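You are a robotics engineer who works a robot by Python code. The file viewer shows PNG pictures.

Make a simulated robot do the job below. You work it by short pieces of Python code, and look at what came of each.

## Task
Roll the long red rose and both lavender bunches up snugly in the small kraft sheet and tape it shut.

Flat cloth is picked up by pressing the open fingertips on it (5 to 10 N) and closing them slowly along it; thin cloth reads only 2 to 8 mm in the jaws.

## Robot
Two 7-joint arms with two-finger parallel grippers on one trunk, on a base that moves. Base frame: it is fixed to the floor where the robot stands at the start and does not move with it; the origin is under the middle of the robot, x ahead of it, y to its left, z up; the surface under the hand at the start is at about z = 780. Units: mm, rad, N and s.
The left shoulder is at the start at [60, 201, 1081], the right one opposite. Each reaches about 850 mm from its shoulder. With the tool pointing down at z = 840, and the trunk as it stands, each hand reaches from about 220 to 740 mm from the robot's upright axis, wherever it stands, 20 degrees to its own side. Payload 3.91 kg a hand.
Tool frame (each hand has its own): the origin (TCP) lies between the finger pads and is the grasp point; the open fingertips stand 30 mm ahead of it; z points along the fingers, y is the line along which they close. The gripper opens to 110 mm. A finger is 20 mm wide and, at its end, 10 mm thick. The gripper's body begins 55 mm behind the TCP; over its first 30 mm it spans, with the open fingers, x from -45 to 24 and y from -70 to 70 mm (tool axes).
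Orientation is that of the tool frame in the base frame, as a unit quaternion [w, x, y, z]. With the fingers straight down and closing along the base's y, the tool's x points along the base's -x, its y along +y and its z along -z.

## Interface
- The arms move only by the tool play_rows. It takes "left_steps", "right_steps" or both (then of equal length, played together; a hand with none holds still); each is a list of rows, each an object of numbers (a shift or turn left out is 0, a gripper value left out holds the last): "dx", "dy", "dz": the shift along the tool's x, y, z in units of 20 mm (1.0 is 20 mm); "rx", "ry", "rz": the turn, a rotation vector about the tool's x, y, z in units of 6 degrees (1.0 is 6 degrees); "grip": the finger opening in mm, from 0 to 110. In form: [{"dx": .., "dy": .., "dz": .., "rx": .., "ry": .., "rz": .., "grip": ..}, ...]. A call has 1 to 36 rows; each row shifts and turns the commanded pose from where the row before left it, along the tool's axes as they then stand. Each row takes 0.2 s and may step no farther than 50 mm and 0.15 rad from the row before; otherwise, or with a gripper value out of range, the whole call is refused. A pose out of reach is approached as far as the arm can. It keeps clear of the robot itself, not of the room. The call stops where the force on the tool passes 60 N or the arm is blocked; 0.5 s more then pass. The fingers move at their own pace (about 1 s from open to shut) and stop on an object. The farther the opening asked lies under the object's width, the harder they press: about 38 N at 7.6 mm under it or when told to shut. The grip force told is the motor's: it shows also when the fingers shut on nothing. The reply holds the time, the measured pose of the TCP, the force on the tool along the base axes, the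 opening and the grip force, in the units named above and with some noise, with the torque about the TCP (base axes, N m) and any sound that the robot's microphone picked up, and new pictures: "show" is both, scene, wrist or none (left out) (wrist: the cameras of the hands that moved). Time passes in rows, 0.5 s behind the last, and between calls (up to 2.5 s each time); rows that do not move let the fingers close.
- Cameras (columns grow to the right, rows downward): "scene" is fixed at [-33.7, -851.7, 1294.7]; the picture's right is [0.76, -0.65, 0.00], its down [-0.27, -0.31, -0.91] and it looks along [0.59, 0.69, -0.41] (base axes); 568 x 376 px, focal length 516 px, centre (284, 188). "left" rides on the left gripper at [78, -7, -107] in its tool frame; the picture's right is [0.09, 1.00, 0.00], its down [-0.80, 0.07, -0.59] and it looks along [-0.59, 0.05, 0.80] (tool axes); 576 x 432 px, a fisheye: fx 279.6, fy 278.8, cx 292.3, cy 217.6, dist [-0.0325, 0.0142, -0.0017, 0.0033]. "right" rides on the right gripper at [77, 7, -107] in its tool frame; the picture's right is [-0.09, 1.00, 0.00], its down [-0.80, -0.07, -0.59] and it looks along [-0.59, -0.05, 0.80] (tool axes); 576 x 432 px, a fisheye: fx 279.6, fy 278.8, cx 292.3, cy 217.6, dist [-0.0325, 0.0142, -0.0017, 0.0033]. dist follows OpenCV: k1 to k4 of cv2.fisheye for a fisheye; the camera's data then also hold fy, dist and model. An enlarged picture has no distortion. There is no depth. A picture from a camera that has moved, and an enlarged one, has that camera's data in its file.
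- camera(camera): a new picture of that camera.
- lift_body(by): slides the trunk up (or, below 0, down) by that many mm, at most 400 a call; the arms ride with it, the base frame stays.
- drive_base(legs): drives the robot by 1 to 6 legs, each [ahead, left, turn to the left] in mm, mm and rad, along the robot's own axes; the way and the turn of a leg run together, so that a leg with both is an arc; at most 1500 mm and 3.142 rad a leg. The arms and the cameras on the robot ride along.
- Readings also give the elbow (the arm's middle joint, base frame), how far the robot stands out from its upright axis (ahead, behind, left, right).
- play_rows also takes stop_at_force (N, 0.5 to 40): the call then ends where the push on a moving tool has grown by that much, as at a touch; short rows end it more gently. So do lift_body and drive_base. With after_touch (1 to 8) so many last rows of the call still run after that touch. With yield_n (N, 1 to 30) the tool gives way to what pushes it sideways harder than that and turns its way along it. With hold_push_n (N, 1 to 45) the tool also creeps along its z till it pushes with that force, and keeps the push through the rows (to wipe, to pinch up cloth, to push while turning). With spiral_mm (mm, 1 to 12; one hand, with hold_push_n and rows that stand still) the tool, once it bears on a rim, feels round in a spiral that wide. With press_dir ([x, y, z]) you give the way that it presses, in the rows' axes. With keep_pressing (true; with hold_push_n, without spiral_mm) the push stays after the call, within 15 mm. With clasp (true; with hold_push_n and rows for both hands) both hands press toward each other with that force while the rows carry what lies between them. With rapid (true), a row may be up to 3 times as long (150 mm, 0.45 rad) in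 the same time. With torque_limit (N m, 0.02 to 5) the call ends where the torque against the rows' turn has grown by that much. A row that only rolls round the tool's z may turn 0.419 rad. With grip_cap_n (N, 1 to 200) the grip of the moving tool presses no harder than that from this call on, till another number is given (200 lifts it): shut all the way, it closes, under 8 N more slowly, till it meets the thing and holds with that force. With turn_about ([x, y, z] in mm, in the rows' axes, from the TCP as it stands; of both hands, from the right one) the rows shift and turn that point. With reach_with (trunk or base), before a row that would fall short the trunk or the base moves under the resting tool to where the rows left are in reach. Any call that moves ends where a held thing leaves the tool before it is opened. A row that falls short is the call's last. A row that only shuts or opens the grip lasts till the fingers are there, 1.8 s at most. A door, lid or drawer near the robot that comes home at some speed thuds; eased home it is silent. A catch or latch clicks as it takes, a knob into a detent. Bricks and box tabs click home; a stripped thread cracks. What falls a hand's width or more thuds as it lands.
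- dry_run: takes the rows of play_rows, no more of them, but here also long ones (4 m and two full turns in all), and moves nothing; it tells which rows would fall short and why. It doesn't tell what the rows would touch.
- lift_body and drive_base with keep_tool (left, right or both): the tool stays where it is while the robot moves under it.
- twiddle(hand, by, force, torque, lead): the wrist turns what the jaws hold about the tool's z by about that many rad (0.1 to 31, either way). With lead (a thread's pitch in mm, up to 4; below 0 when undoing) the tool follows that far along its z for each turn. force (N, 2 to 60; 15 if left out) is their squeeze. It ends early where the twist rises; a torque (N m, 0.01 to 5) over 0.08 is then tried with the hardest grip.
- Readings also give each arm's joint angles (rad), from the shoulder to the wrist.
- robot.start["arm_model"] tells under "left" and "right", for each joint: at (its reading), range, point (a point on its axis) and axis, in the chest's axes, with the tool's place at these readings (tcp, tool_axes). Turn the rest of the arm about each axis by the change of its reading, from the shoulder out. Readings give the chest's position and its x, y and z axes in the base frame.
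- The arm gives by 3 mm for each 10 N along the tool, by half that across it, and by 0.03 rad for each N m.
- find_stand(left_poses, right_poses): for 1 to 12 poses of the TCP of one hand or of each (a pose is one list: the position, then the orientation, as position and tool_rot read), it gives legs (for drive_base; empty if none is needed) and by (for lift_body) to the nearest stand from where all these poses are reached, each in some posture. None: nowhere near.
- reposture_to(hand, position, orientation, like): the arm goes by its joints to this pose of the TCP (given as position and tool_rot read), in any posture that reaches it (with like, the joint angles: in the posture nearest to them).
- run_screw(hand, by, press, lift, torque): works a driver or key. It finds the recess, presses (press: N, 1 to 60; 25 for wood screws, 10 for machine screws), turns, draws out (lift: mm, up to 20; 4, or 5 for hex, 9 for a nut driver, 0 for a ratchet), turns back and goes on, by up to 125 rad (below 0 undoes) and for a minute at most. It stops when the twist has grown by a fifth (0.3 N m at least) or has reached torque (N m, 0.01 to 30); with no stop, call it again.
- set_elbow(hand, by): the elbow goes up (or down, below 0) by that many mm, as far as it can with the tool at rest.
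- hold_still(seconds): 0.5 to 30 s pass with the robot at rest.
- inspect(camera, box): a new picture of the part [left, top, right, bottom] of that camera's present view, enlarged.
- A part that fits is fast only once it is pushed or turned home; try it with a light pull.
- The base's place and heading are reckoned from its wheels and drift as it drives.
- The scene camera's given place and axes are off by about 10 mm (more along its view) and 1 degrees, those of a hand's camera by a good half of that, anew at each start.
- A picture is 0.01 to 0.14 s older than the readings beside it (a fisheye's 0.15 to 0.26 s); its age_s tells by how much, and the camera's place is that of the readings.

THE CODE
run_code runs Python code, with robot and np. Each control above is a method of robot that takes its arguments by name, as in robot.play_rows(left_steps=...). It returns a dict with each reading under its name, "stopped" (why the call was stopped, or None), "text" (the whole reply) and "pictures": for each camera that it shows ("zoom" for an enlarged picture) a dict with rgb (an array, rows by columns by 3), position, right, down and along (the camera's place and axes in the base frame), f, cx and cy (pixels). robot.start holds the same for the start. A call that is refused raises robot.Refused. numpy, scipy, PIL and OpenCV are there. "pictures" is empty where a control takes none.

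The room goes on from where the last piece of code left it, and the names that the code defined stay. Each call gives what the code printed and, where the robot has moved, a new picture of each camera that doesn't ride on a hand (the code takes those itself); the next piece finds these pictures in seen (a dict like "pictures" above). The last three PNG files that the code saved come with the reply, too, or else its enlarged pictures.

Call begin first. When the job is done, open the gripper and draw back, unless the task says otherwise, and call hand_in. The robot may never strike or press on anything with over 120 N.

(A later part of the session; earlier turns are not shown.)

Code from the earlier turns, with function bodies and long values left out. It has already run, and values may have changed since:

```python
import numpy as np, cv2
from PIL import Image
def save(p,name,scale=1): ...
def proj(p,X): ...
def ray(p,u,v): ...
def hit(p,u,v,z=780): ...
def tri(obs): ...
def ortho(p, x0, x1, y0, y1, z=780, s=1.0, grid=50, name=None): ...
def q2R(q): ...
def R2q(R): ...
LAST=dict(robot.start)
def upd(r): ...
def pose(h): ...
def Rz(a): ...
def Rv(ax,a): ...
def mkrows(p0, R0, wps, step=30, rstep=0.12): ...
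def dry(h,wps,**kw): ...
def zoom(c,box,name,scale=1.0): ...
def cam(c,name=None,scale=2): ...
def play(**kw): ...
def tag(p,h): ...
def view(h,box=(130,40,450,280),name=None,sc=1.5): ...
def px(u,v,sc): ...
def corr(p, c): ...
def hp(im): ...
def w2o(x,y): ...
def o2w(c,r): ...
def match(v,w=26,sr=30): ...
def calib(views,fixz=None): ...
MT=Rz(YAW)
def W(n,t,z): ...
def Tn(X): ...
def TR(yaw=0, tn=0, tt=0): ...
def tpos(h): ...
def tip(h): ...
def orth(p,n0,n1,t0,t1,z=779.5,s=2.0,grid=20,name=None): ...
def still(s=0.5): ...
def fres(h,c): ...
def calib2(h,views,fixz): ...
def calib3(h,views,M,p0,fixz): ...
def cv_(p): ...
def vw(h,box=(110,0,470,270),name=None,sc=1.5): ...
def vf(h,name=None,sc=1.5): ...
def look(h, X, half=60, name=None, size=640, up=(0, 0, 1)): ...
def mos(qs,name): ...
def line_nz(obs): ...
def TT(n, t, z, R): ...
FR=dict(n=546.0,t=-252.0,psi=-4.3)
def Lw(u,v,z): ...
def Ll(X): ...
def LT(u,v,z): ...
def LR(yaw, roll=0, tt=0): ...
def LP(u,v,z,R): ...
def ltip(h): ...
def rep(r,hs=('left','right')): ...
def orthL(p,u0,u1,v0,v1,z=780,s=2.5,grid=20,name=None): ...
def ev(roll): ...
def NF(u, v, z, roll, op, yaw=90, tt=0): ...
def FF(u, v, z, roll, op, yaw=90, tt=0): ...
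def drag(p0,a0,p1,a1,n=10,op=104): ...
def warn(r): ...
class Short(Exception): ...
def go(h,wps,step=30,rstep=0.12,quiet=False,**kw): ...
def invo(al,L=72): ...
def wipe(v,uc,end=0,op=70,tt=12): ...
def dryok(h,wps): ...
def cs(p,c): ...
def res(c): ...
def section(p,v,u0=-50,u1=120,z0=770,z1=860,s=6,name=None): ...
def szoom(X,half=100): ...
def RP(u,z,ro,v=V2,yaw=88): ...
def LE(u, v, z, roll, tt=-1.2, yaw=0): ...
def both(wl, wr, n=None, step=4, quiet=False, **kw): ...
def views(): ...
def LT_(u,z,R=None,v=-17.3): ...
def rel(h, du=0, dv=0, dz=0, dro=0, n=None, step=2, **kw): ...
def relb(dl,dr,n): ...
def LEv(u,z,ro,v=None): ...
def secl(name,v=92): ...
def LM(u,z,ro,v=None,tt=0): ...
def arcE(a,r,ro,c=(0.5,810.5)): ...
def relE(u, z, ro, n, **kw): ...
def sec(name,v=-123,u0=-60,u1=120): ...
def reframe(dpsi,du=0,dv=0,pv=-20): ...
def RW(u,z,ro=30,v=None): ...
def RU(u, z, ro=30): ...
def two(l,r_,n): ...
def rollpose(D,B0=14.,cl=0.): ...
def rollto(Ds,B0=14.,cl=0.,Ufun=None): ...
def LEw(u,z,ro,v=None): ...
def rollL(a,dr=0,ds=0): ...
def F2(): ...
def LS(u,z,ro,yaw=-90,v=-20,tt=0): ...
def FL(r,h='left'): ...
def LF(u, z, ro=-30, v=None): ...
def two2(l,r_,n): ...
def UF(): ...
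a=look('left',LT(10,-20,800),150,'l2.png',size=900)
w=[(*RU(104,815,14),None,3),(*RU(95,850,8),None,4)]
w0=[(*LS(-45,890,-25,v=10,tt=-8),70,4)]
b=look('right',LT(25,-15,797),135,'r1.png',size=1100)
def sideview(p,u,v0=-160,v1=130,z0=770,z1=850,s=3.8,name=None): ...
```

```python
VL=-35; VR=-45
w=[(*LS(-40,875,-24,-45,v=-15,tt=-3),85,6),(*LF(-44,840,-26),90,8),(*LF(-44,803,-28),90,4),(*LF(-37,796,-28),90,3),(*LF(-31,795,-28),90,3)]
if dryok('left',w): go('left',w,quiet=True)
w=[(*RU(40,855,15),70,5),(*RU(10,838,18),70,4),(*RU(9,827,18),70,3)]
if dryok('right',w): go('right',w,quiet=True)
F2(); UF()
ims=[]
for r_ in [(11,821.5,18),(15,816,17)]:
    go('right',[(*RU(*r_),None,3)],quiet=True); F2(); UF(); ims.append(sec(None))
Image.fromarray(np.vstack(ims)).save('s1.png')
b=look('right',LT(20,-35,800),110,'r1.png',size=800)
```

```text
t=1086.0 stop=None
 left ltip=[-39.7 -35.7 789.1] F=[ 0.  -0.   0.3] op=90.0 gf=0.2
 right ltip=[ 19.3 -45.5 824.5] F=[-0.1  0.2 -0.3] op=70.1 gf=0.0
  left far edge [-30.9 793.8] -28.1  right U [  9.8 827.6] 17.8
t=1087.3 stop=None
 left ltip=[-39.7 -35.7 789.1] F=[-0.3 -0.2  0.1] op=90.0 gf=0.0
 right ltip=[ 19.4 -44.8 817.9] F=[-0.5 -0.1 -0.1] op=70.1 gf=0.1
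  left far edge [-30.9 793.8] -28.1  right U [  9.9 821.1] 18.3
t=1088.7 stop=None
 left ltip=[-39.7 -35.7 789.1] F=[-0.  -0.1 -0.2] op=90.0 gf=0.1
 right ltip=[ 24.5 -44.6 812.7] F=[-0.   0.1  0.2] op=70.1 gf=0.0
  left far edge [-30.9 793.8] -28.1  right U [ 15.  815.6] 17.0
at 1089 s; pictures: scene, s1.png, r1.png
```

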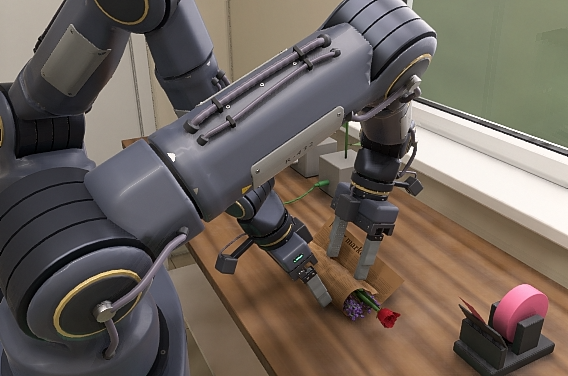

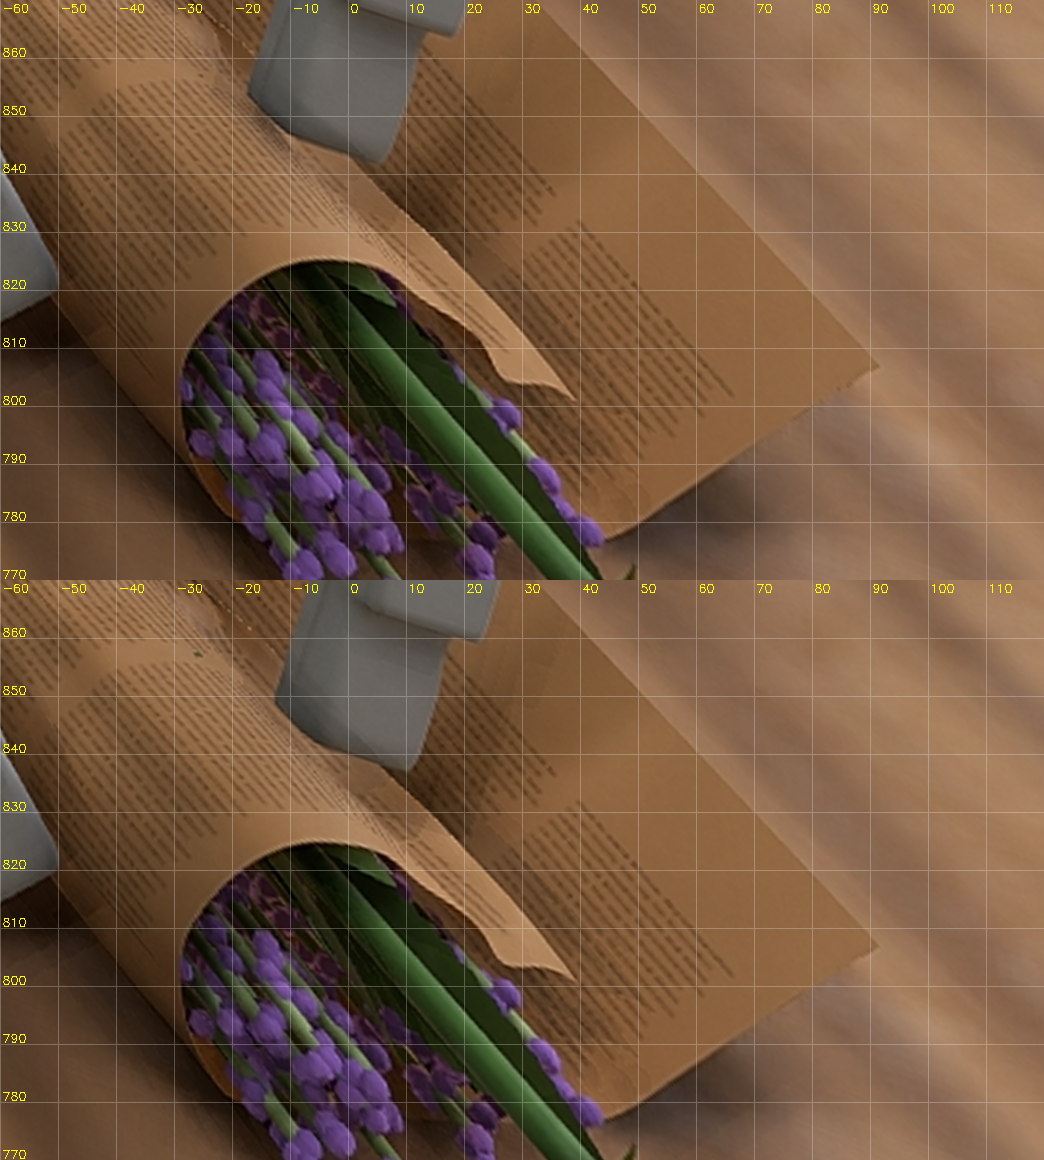

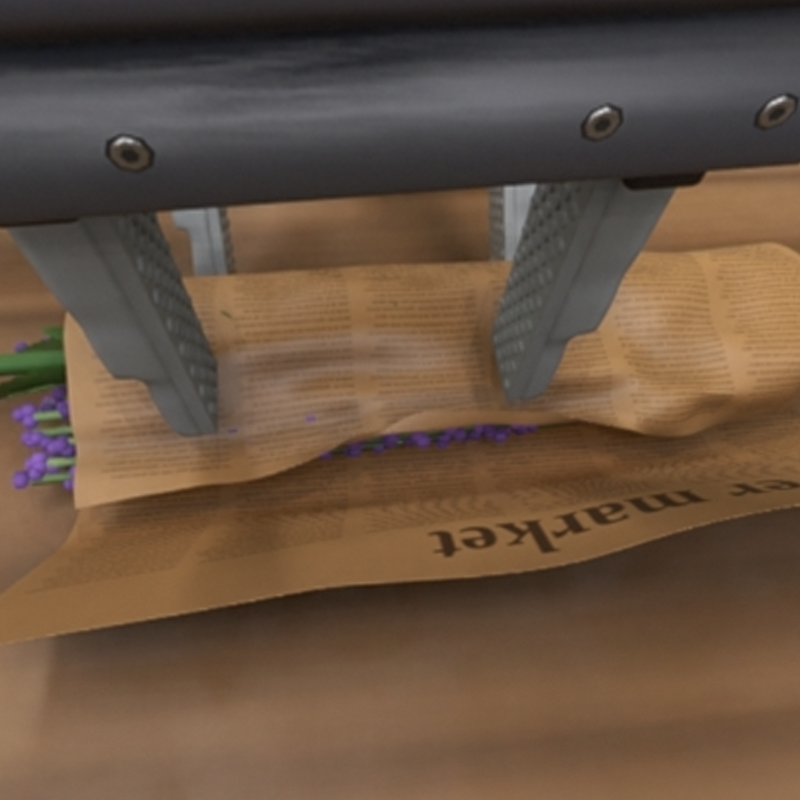

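```python
ims=[]
for l,r_ in [((-29,795,-28),(16,811,16)),((-28,795,-28),(19,806,15)),((-28,795,-28),(22,801,14))]:
    two2(l,r_,3); r=F2(); UF(); ims.append(sec(None))
    if np.linalg.norm(FL(r,'right'))>1.5: break
Image.fromarray(np.vstack(ims[-2:])).save('s1.png')
b=look('right',LT(20,-35,800),120,'r1.png',size=900)
```

```text
t=1090.2 stop=None
 left ltip=[-38.4 -35.2 790.5] F=[-0.1 -0.3  0.2] op=90.0 gf=0.2
 right ltip=[ 26.2 -45.9 809.5] F=[-0.4 -0.  -0.3] op=70.1 gf=0.0
  left far edge [-29.6 795.2] -28.1  right U [ 16.6 812.2] 16.1
t=1091.8 stop=None
 left ltip=[-35.5 -35.3 791.4] F=[-0.3 -0.   0.1] op=90.0 gf=0.1
 right ltip=[ 28.3 -44.8 804.4] F=[-0.1 -0.3  0.5] op=70.1 gf=0.1
  left far edge [-26.7 796.1] -28.1  right U [ 18.6 807. ] 14.9
t=1093.3 stop=None
 left ltip=[-37.5 -33.6 790.2] F=[-0.1  0.  -0. ] op=90.0 gf=0.1
 right ltip=[ 30.7 -43.6 802.6] F=[ 0.1 -0.5 11.5] op=69.8 gf=0.3
  left far edge [-28.6 794.9] -27.9  right U [ 21.  805.1] 14.2
at 1093 s; pictures: scene, s1.png, r1.png
```

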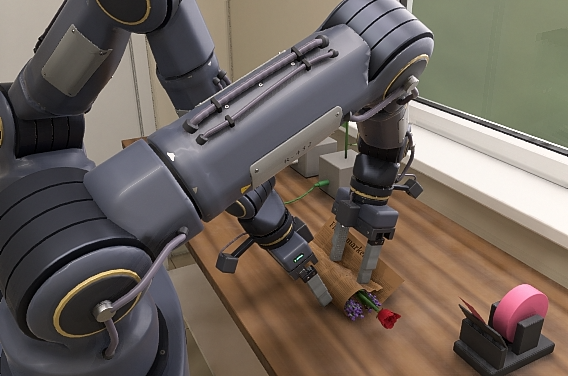

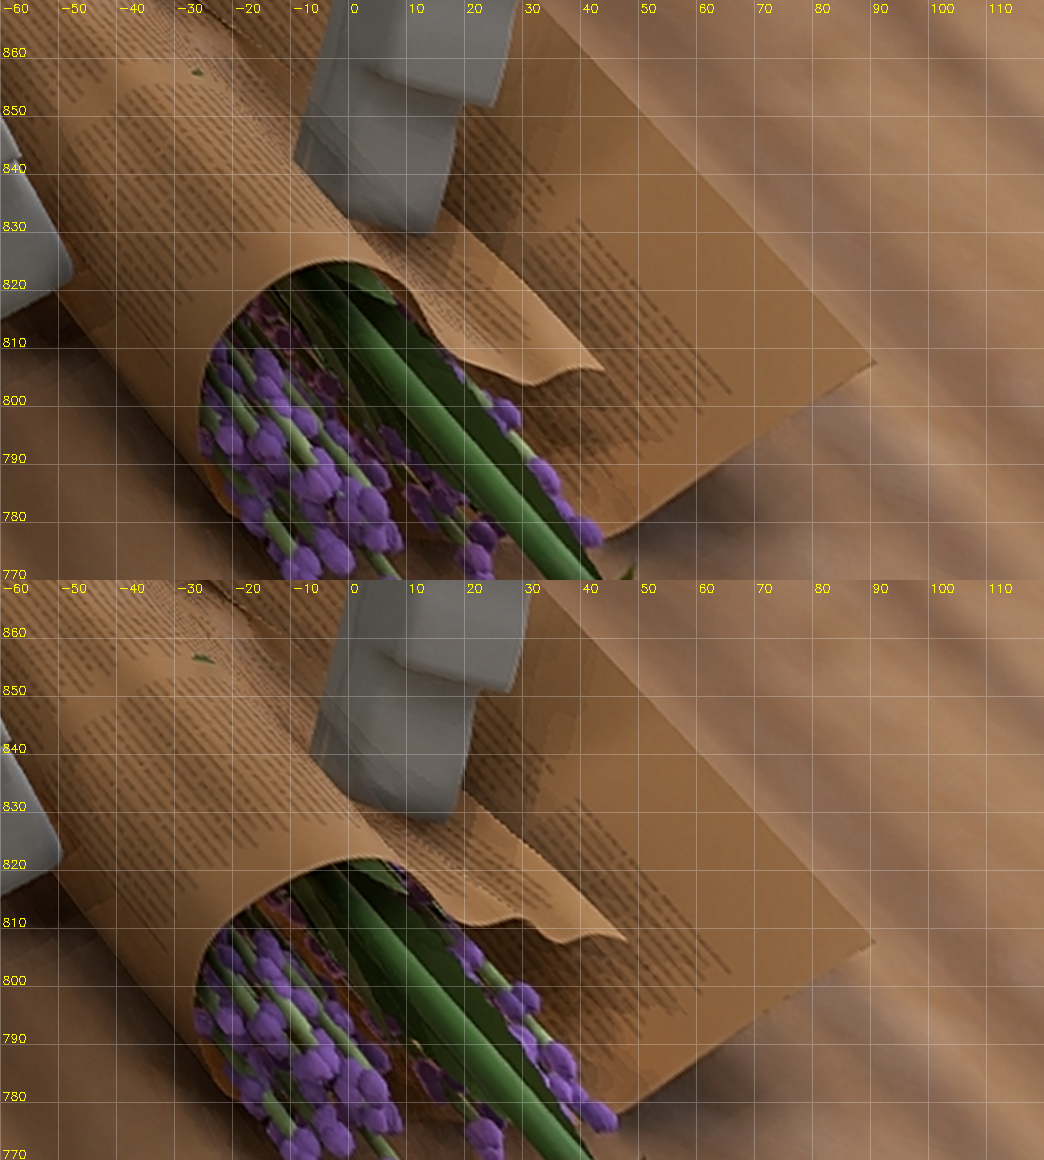

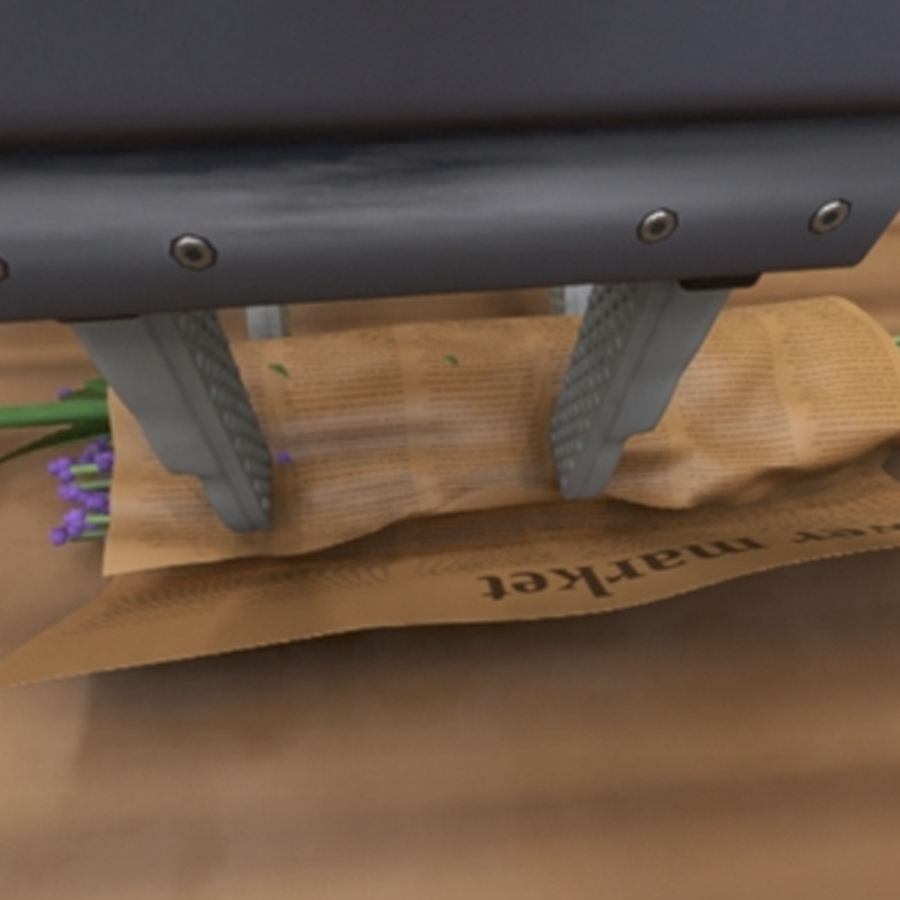

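```python
go('right',[(*RU(21,812,14),None,2),(*RU(26,835,14),None,3)],quiet=True); F2(); UF()
sec('s1.png')
b=look('right',LT(15,-60,800),120,'r1.png',size=900)
```

```text
t=1095.3 stop=None
 left ltip=[-37.4 -33.6 790.3] F=[ 0.  -0.1 -0. ] op=90.0 gf=0.0
 right ltip=[ 37.4 -45.7 826.8] F=[-0.   0.1 -0.3] op=69.8 gf=0.0
  left far edge [-28.5 795. ] -27.9  right U [ 27.7 829.2] 13.9
at 1095 s; pictures: scene, s1.png, r1.png
```

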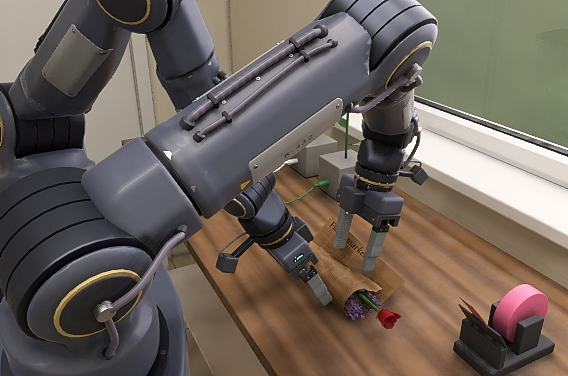

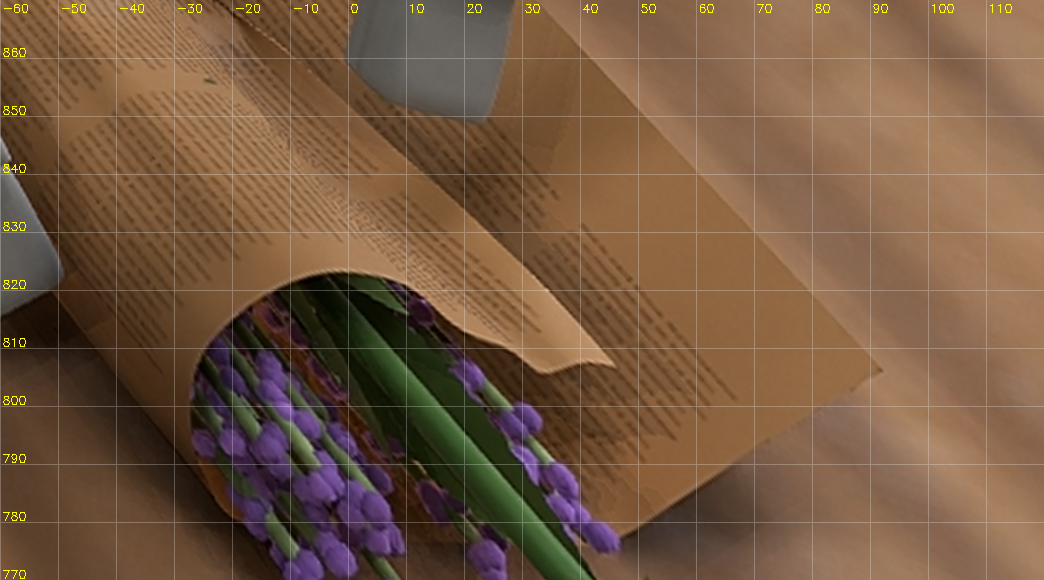

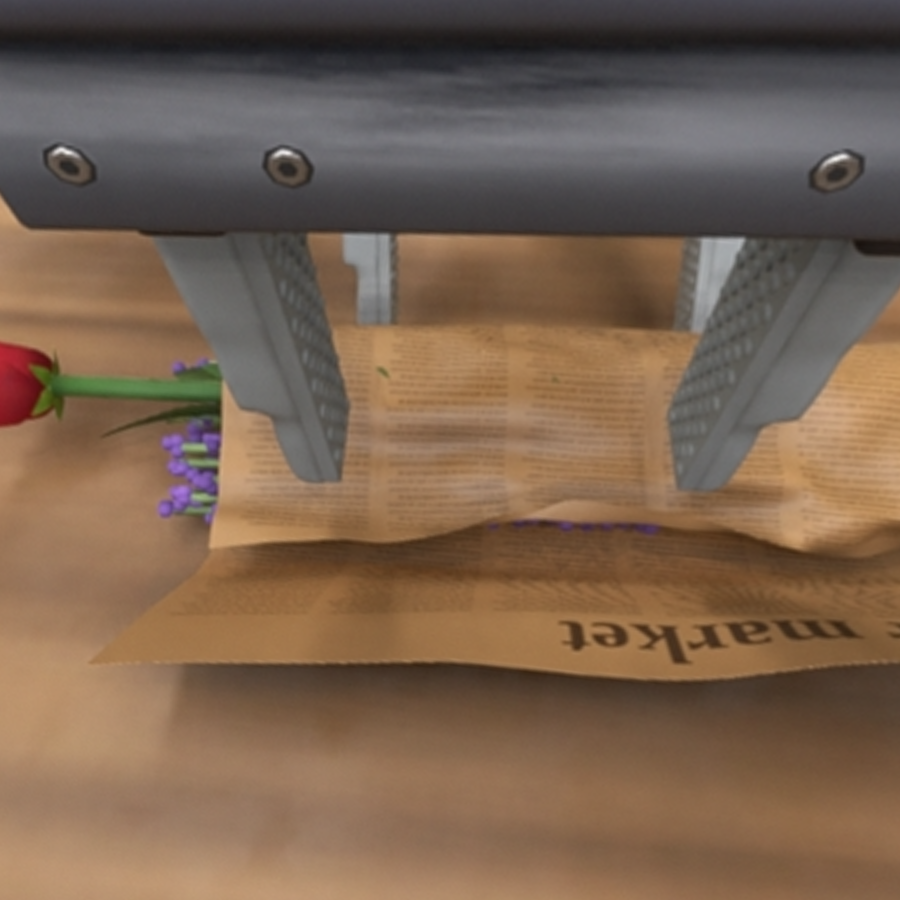

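```python
R=LR(90,5,12)
w=[(*RU(35,875,10),70,4),(LP(15,-125,880,R),R,100,16)]
if dryok('right',w): go('right',w,quiet=True); F2()
b=look('right',LT(5,-130,800),75,'r1.png',size=900)
print(Ll(b['position']))
orthL(b,-50,80,-210,-70,z=795,s=6,grid=10,name='r2.png')
section(b,-126,u0=-60,u1=110,z0=770,z1=850,name='r3.png');
```

```text
t=1100.4 stop=None
 left ltip=[-37.4 -33.9 790.3] F=[ 0.1 -0.2 -0.3] op=90.0 gf=0.0
 right ltip=[  14.2 -125.7  879.5] F=[-0.1 -0.3  0. ] op=99.8 gf=0.1
[  17.13771646 -232.45276602 1001.73253405]
at 1100 s; pictures: scene, r1.png, r2.png, r3.png
```

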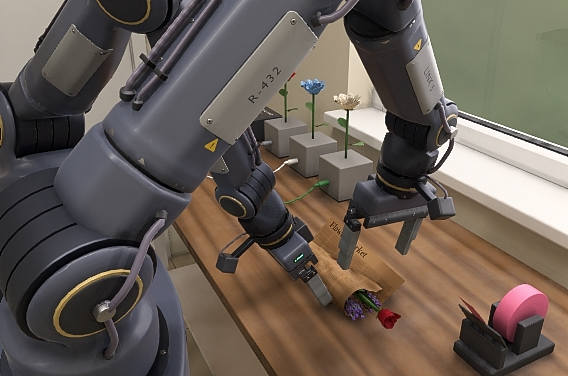

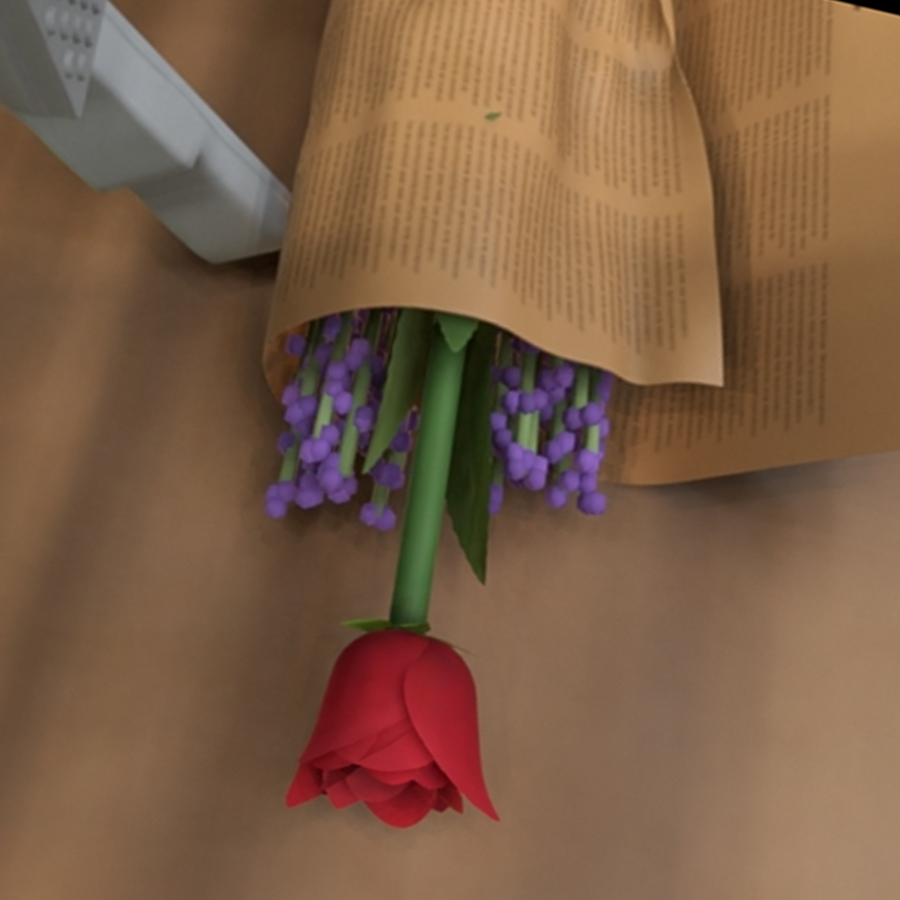

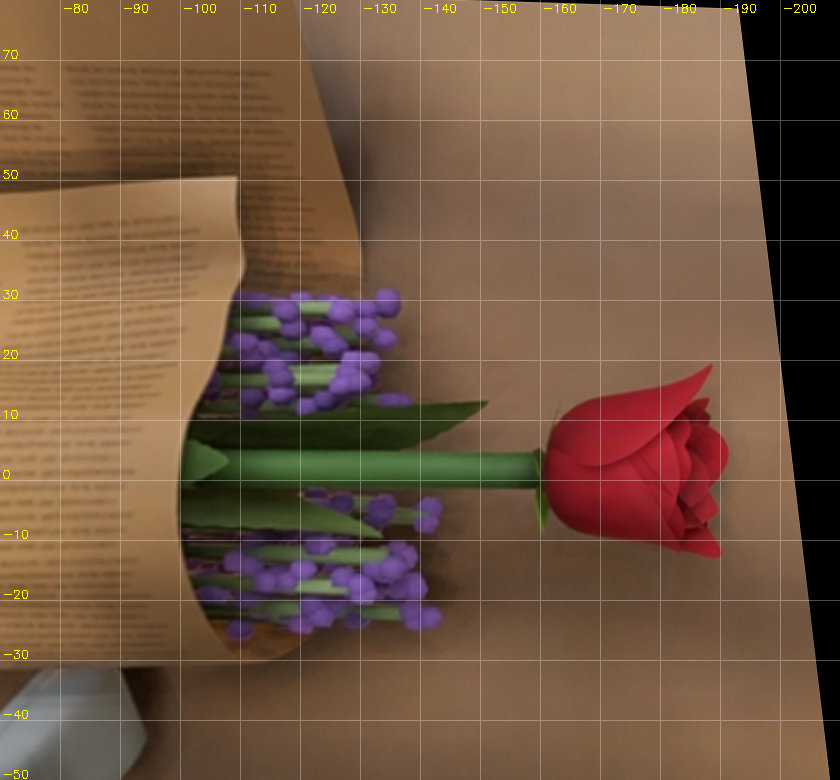

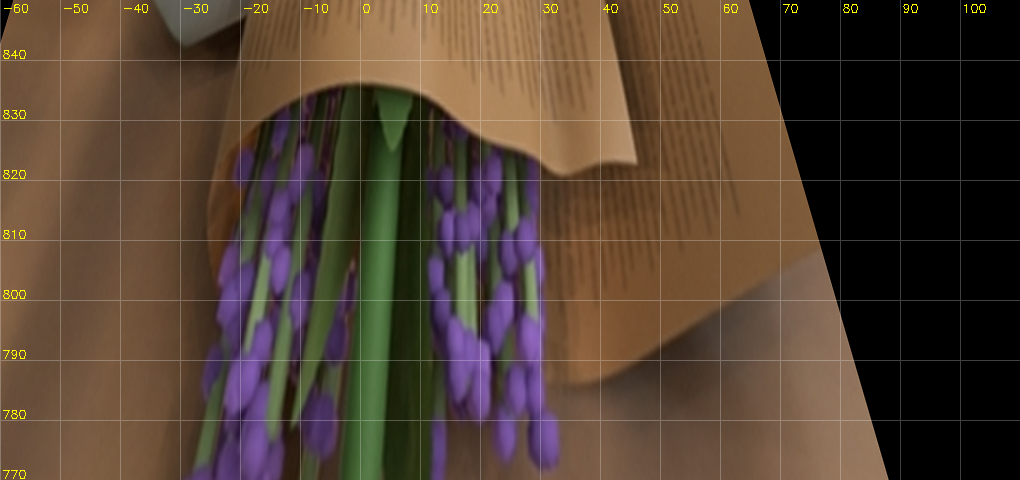

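```python
VR=-45
w=[(*RU(35,860,12),70,16),(*RU(29,820,14),70,5),(*RU(29,809,14),70,3)]
if dryok('right',w): go('right',w,quiet=True); F2(); UF()
ims=[]
for r_ in [(30,803,14),(33,798,13),(34.5,793,12),(34,789,11)]:
    r=go('right',[(*RU(*r_),None,3)],quiet=True,stop_at_force=2.5); st=r['stopped']; r=F2(); UF(); ims.append(sec(None))
    if st or np.linalg.norm(FL(r,'right'))>1.8: print('halt',st); break
Image.fromarray(np.vstack(ims[-2:])).save('s1.png')
b=look('right',LT(20,-35,800),120,'r1.png',size=900)
```

```text
t=1106.6 stop=None
 left ltip=[-37.3 -33.7 790.3] F=[0.1 0.  0. ] op=90.0 gf=0.0
 right ltip=[ 38.7 -44.4 807. ] F=[ 0.  0. -0.] op=69.8 gf=0.0
  left far edge [-28.5 795. ] -27.9  right U [ 29.  809.4] 13.5
t=1108.2 stop=None
 left ltip=[-37.3 -33.7 790.3] F=[-0.2 -0.2  0.2] op=90.0 gf=0.1
 right ltip=[ 40.5 -44.6 800.9] F=[ 0.  -0.3 -0.1] op=69.8 gf=0.0
  left far edge [-28.5 795. ] -27.9  right U [ 30.8 803.3] 14.1
t=1109.8 stop=None
 left ltip=[-37.3 -33.7 790.3] F=[ 0.1 -0.1  0.1] op=90.0 gf=0.0
 right ltip=[ 42.2 -45.8 795.6] F=[-0.3 -0.1 -0.1] op=69.8 gf=0.0
  left far edge [-28.5 795. ] -27.9  right U [ 32.5 798. ] 13.5
t=1111.3 stop=None
 left ltip=[-37.4 -33.6 790.3] F=[ 0.1  0.3 -0.1] op=90.0 gf=0.0
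 right ltip=[ 44.5 -44.2 790.6] F=[-0.3  0.2  0.1] op=69.8 gf=0.2
  left far edge [-28.5 795. ] -27.9  right U [ 34.7 792.7] 11.9
t=1112.8 stop=None
 left ltip=[-37.4 -33.6 790.3] F=[-0.2 -0.   0. ] op=90.0 gf=0.0
 right ltip=[ 44.8 -46.1 788.2] F=[ 0.3  0.1 -0. ] op=69.8 gf=0.0
  left far edge [-28.5 795. ] -27.9  right U [ 35.  790.1] 10.9
at 1113 s; pictures: scene, s1.png, r1.png
```

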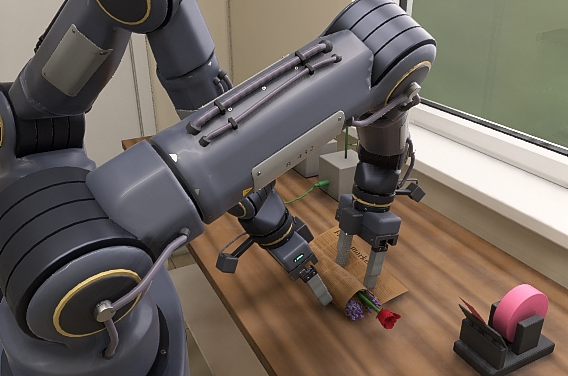

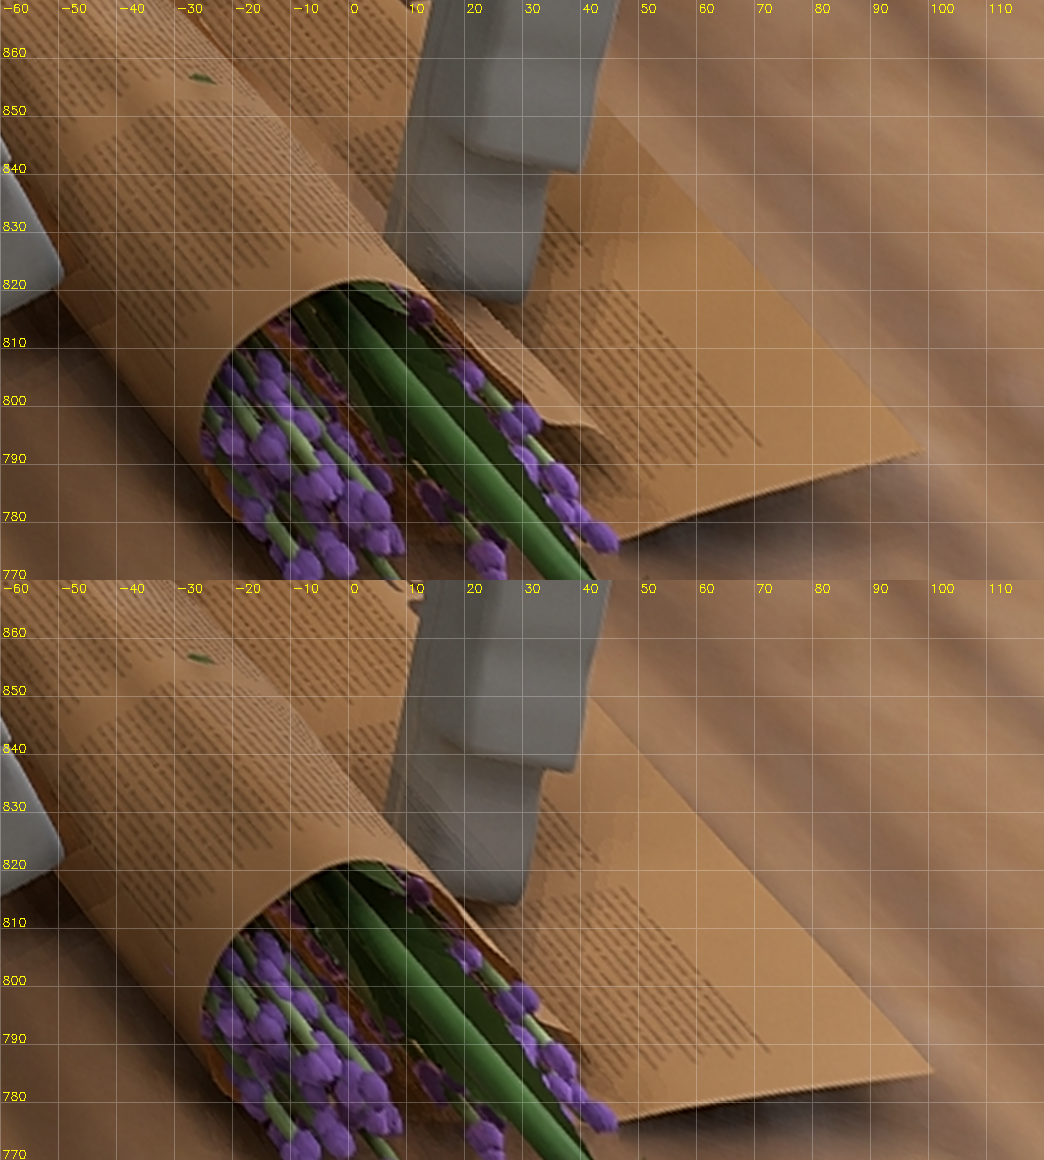

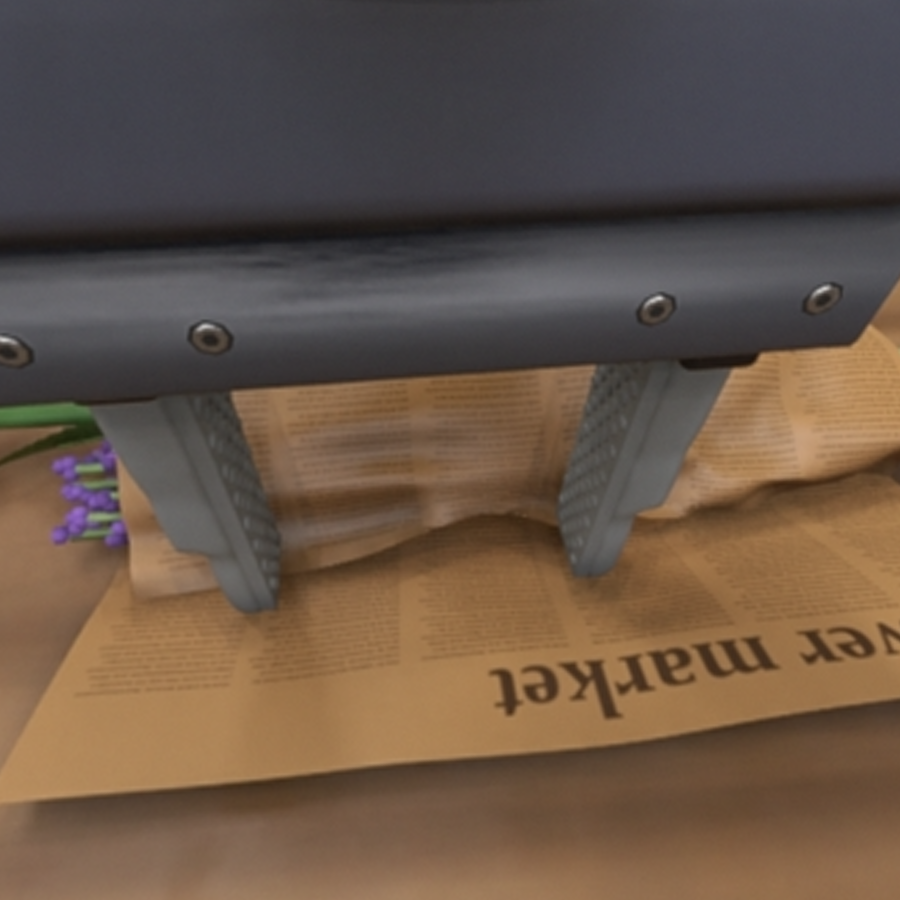

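```python
ims=[]
for l,r_ in [((-27,794,-28),(32,787.5,10)),((-25.5,794,-28),(30,787,9)),((-24,794,-28),(28.5,787,9)),((-22.5,794,-28),(27,787,9))]:
    two2(l,r_,2); r=F2(); UF(); ims.append(sec(None))
    if np.linalg.norm(FL(r,'right'))>1.8 or np.linalg.norm(FL(r))>1.8: print('halt'); break
Image.fromarray(np.vstack(ims[-2:])).save('s1.png')
b=look('right',LT(20,-35,800),120,'r1.png',size=900)
```

```text
t=1114.2 stop=None
 left ltip=[-35.4 -36.4 788.8] F=[-0.1 -0.4  0.1] op=90.0 gf=0.2
 right ltip=[ 41.9 -43.8 783.1] F=[ 0.3 -0.2  0.4] op=69.8 gf=0.1
  left far edge [-26.6 793.5] -27.9  right U [ 32.  784.8] 9.8
t=1115.7 stop=None
 left ltip=[-35.8 -33.6 789.2] F=[-0.1 -0.4  0.4] op=90.0 gf=0.5
 right ltip=[ 40.6 -45.7 786.6] F=[-0.1  0.2  0. ] op=69.8 gf=0.2
  left far edge [-27. 794.] -28.2  right U [ 30.7 788.1] 8.9
t=1117.1 stop=None
 left ltip=[-33.9 -36.4 789.4] F=[-0.4  0.6  0.3] op=90.0 gf=0.0
 right ltip=[ 37.9 -46.  785.5] F=[ 0.3 -0.2  0.6] op=69.8 gf=0.0
  left far edge [-25.  794.1] -27.7  right U [ 28.1 787.1] 9.2
t=1118.5 stop=None
 left ltip=[-29.7 -34.9 790.7] F=[-2.4 -0.5 -0.1] op=90.0 gf=0.0
 right ltip=[ 37.  -43.5 787. ] F=[ 2.  -0.2  0.3] op=70.0 gf=0.0
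  left far edge [-20.9 795.4] -28.1  right U [ 27.1 788.5] 8.9
halt
at 1118 s; pictures: scene, s1.png, r1.png
```

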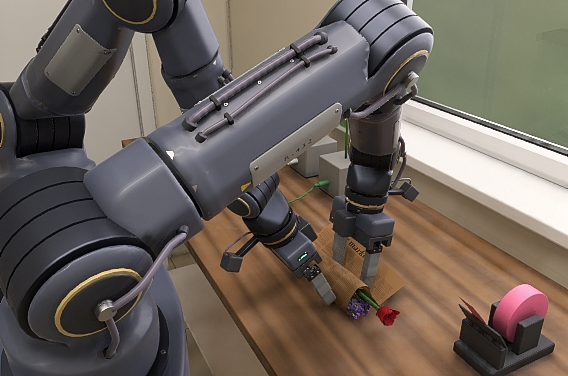

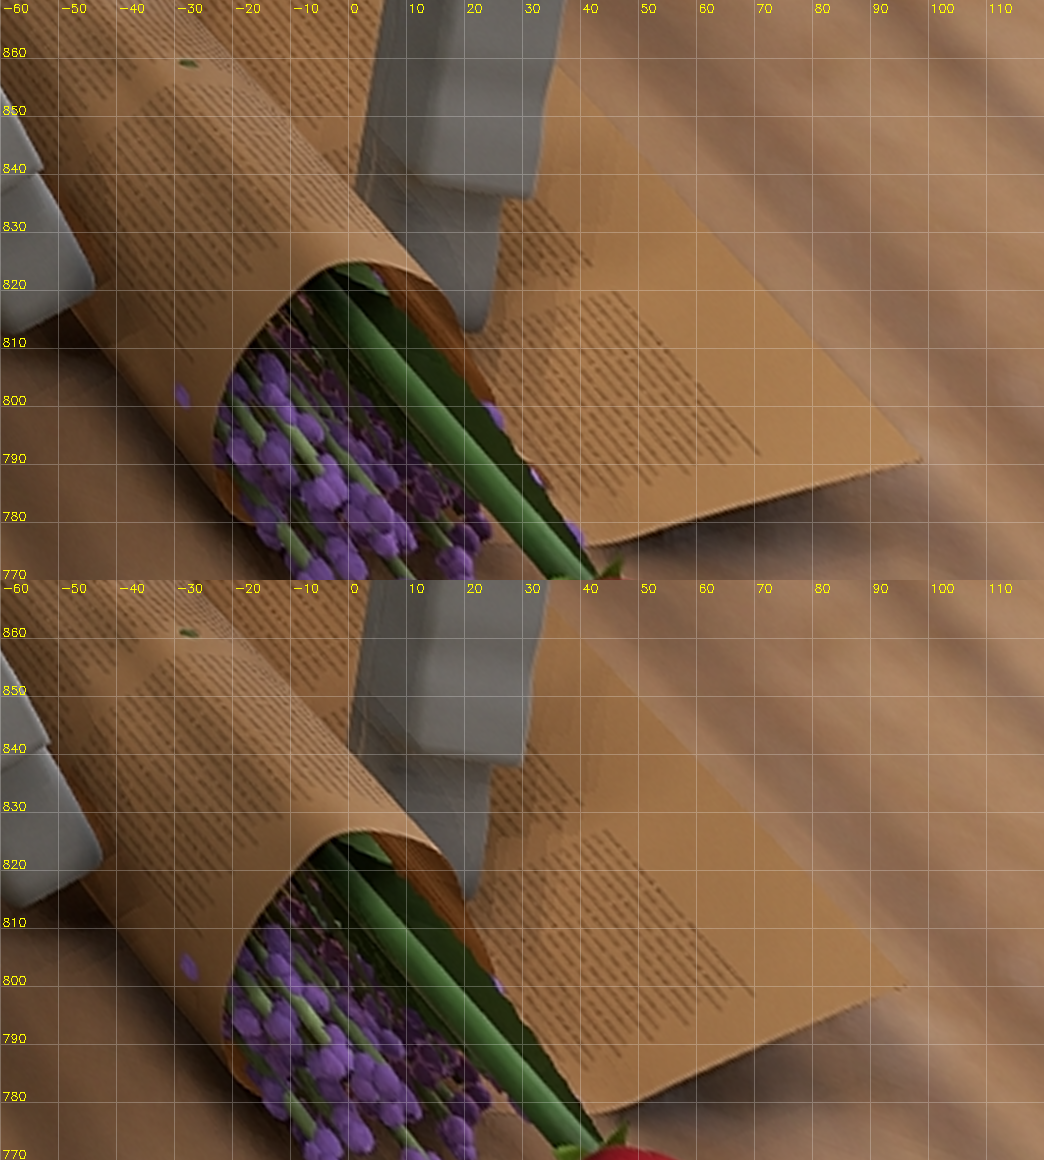

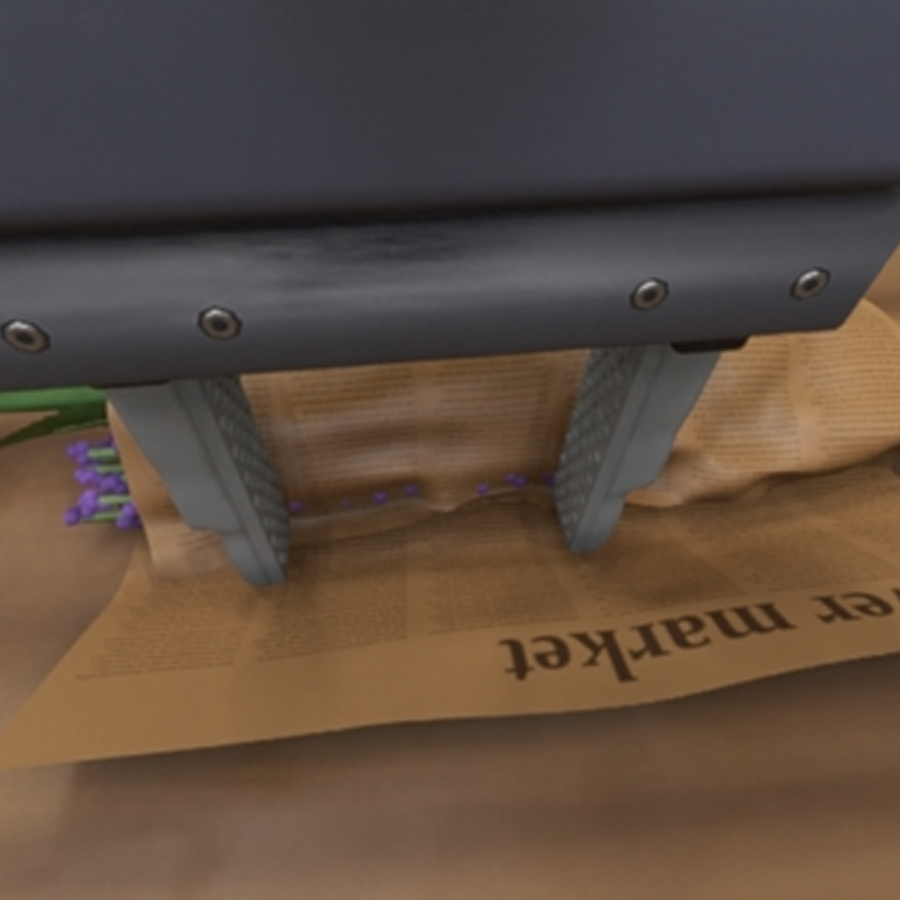

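```python
two2((-23,795,-28),(31,787,9),3)
two2((-23,795,-28),(42,788,9),5); F2(); UF(); s1=sec(None)
go('right',[(*RU(52,800,10),None,4),(*RU(60,835,10),None,4)],quiet=True); F2(); s2=sec(None)
Image.fromarray(np.vstack([s1,s2])).save('s1.png')
b=look('right',LT(25,-25,797),135,'r1.png',size=1000)
```

```text
t=1121.2 stop=None
 left ltip=[-31.2 -35.  790.1] F=[ 0.1 -0.2  0.4] op=90.0 gf=0.1
 right ltip=[ 52.6 -46.8 787.3] F=[-0.1 -0.2 -0. ] op=69.6 gf=0.1
  left far edge [-22.3 794.7] -27.9  right U [ 42.8 788.8] 8.8
t=1123.8 stop=None
 left ltip=[-31.7 -34.9 789.4] F=[-0.3  0.   0.4] op=90.0 gf=0.0
 right ltip=[ 69.8 -44.2 834.1] F=[-0.1  0.2  0.3] op=69.6 gf=0.1
at 1124 s; pictures: scene, s1.png, r1.png
```

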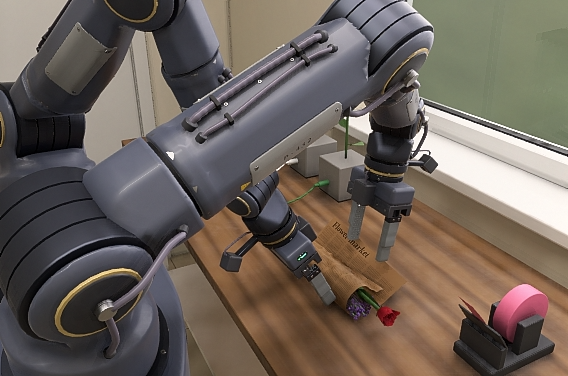

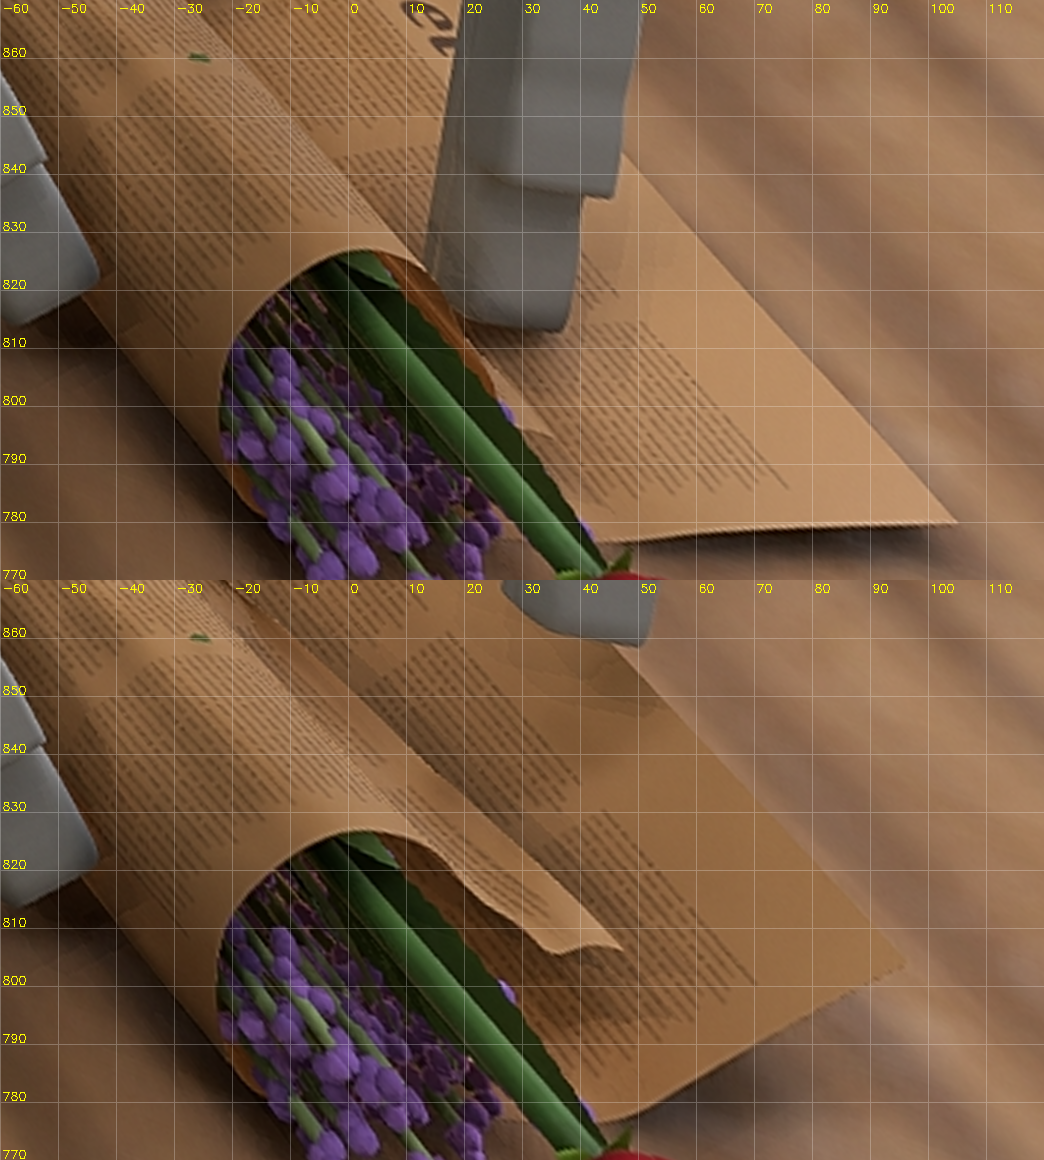

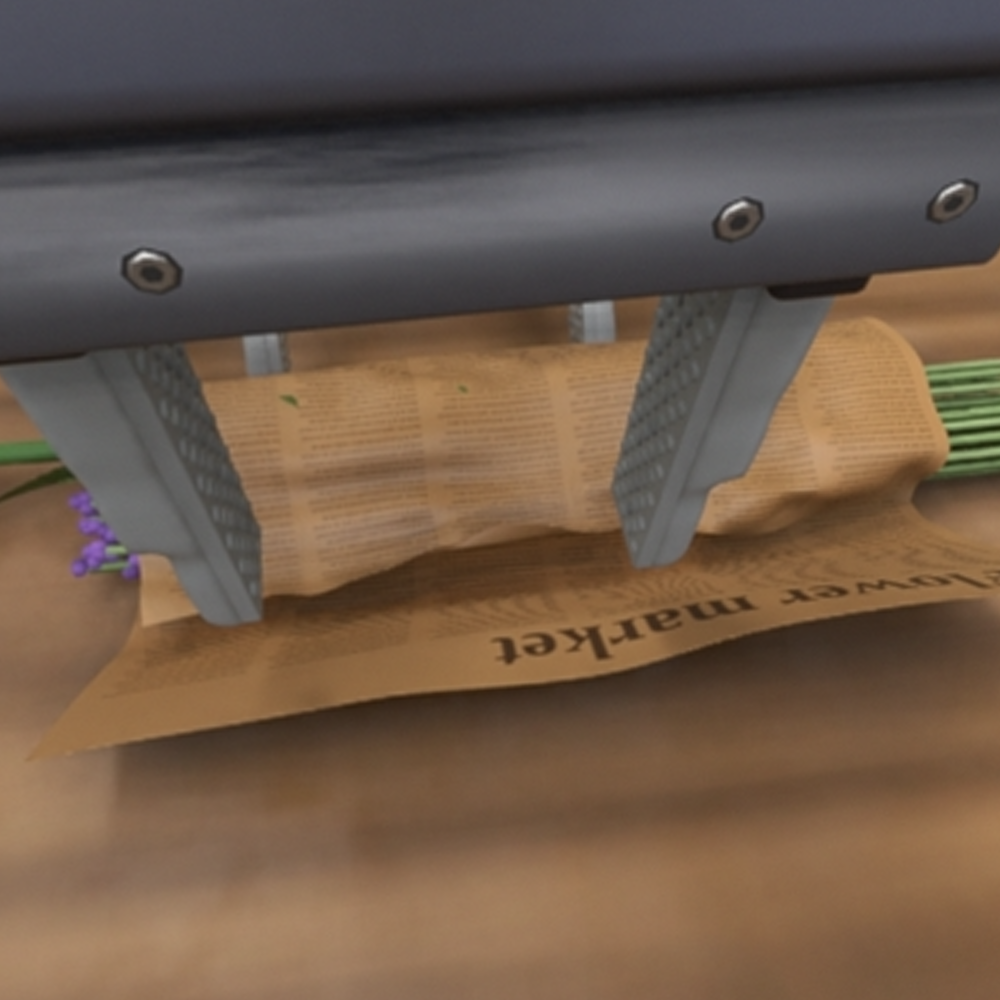

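```python
VR=-50; VS=-50
def SF(u,z,lam,g,v=None): # straddle, by the far finger's inner tip edge
    a=np.radians(lam); m=np.array([u,z])-g/2*np.array([np.cos(a),np.sin(a)])
    return (*LS(m[0],m[1],-lam,v=VS if v is None else v),g)
def SN(u,z,lam,g,v=None): # straddle, by the near finger's inner tip edge
    a=np.radians(lam); m=np.array([u,z])+g/2*np.array([np.cos(a),np.sin(a)])
    return (*LS(m[0],m[1],-lam,v=VS if v is None else v),g)
def SU():
    pl,Rl=pose('left'); pr,Rr=pose('right'); B=(MT@Rz(FR['psi'])).T
    lam=-np.degrees(np.arctan2(-(B@Rl[:,2])[0],-(B@Rl[:,2])[2])); rr=np.degrees(np.arctan2(-(B@Rr[:,2])[0],-(B@Rr[:,2])[2]))
    a=np.radians(lam); e=np.array([np.cos(a),np.sin(a)])*LAST['left_opening']/2; m=ltip('left')[[0,2]]
    print('  N',(m-e).round(1),'F',(m+e).round(1),'lam',round(lam,1),' right U',(ltip('right')[[0,2]]-10*ev(rr)).round(1),round(rr,1))
w=[(*RU(104,832,12),100,4),(*RU(106,805,15),100,4),(*RU(104,791,16),100,3)]
w0=[(*LF(-36,800,-28),90,3),(*LF(-36,850,-22),80,5),(*LS(-20,875,-15,-45,v=-45),70,7),(*SF(24,865,10,64),8),(*SF(22,835,8,64),4)]
w2=[(*RU(60,792,30),100,3),(*RU(40,794,38),100,3),(*RU(27,795,40),100,3),(*RU(14,820,40),100,3),(*RU(-5,830,35),100,3)]
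print(dryok('right',w+w2))
if dryok('right',w) and dryok('left',w0):
    go('right',w,quiet=True); go('left',w0,quiet=True); F2(); SU()
sec('s1.png'); a=look('left',LT(10,-50,805),90,'l1.png',size=800)
```

```text
True
t=1132.6 stop=None
 left ltip=[-10.3 -49.2 829.6] F=[-0.2 -0.2 -0.4] op=64.1 gf=0.0
 right ltip=[113.1 -48.2 788. ] F=[0.  0.2 0.2] op=99.8 gf=0.0
  N [-42.  825.2] F [ 21.5 834. ] lam 8.0  right U [103.5 790.6] 15.4
at 1133 s; pictures: scene, s1.png, l1.png
```

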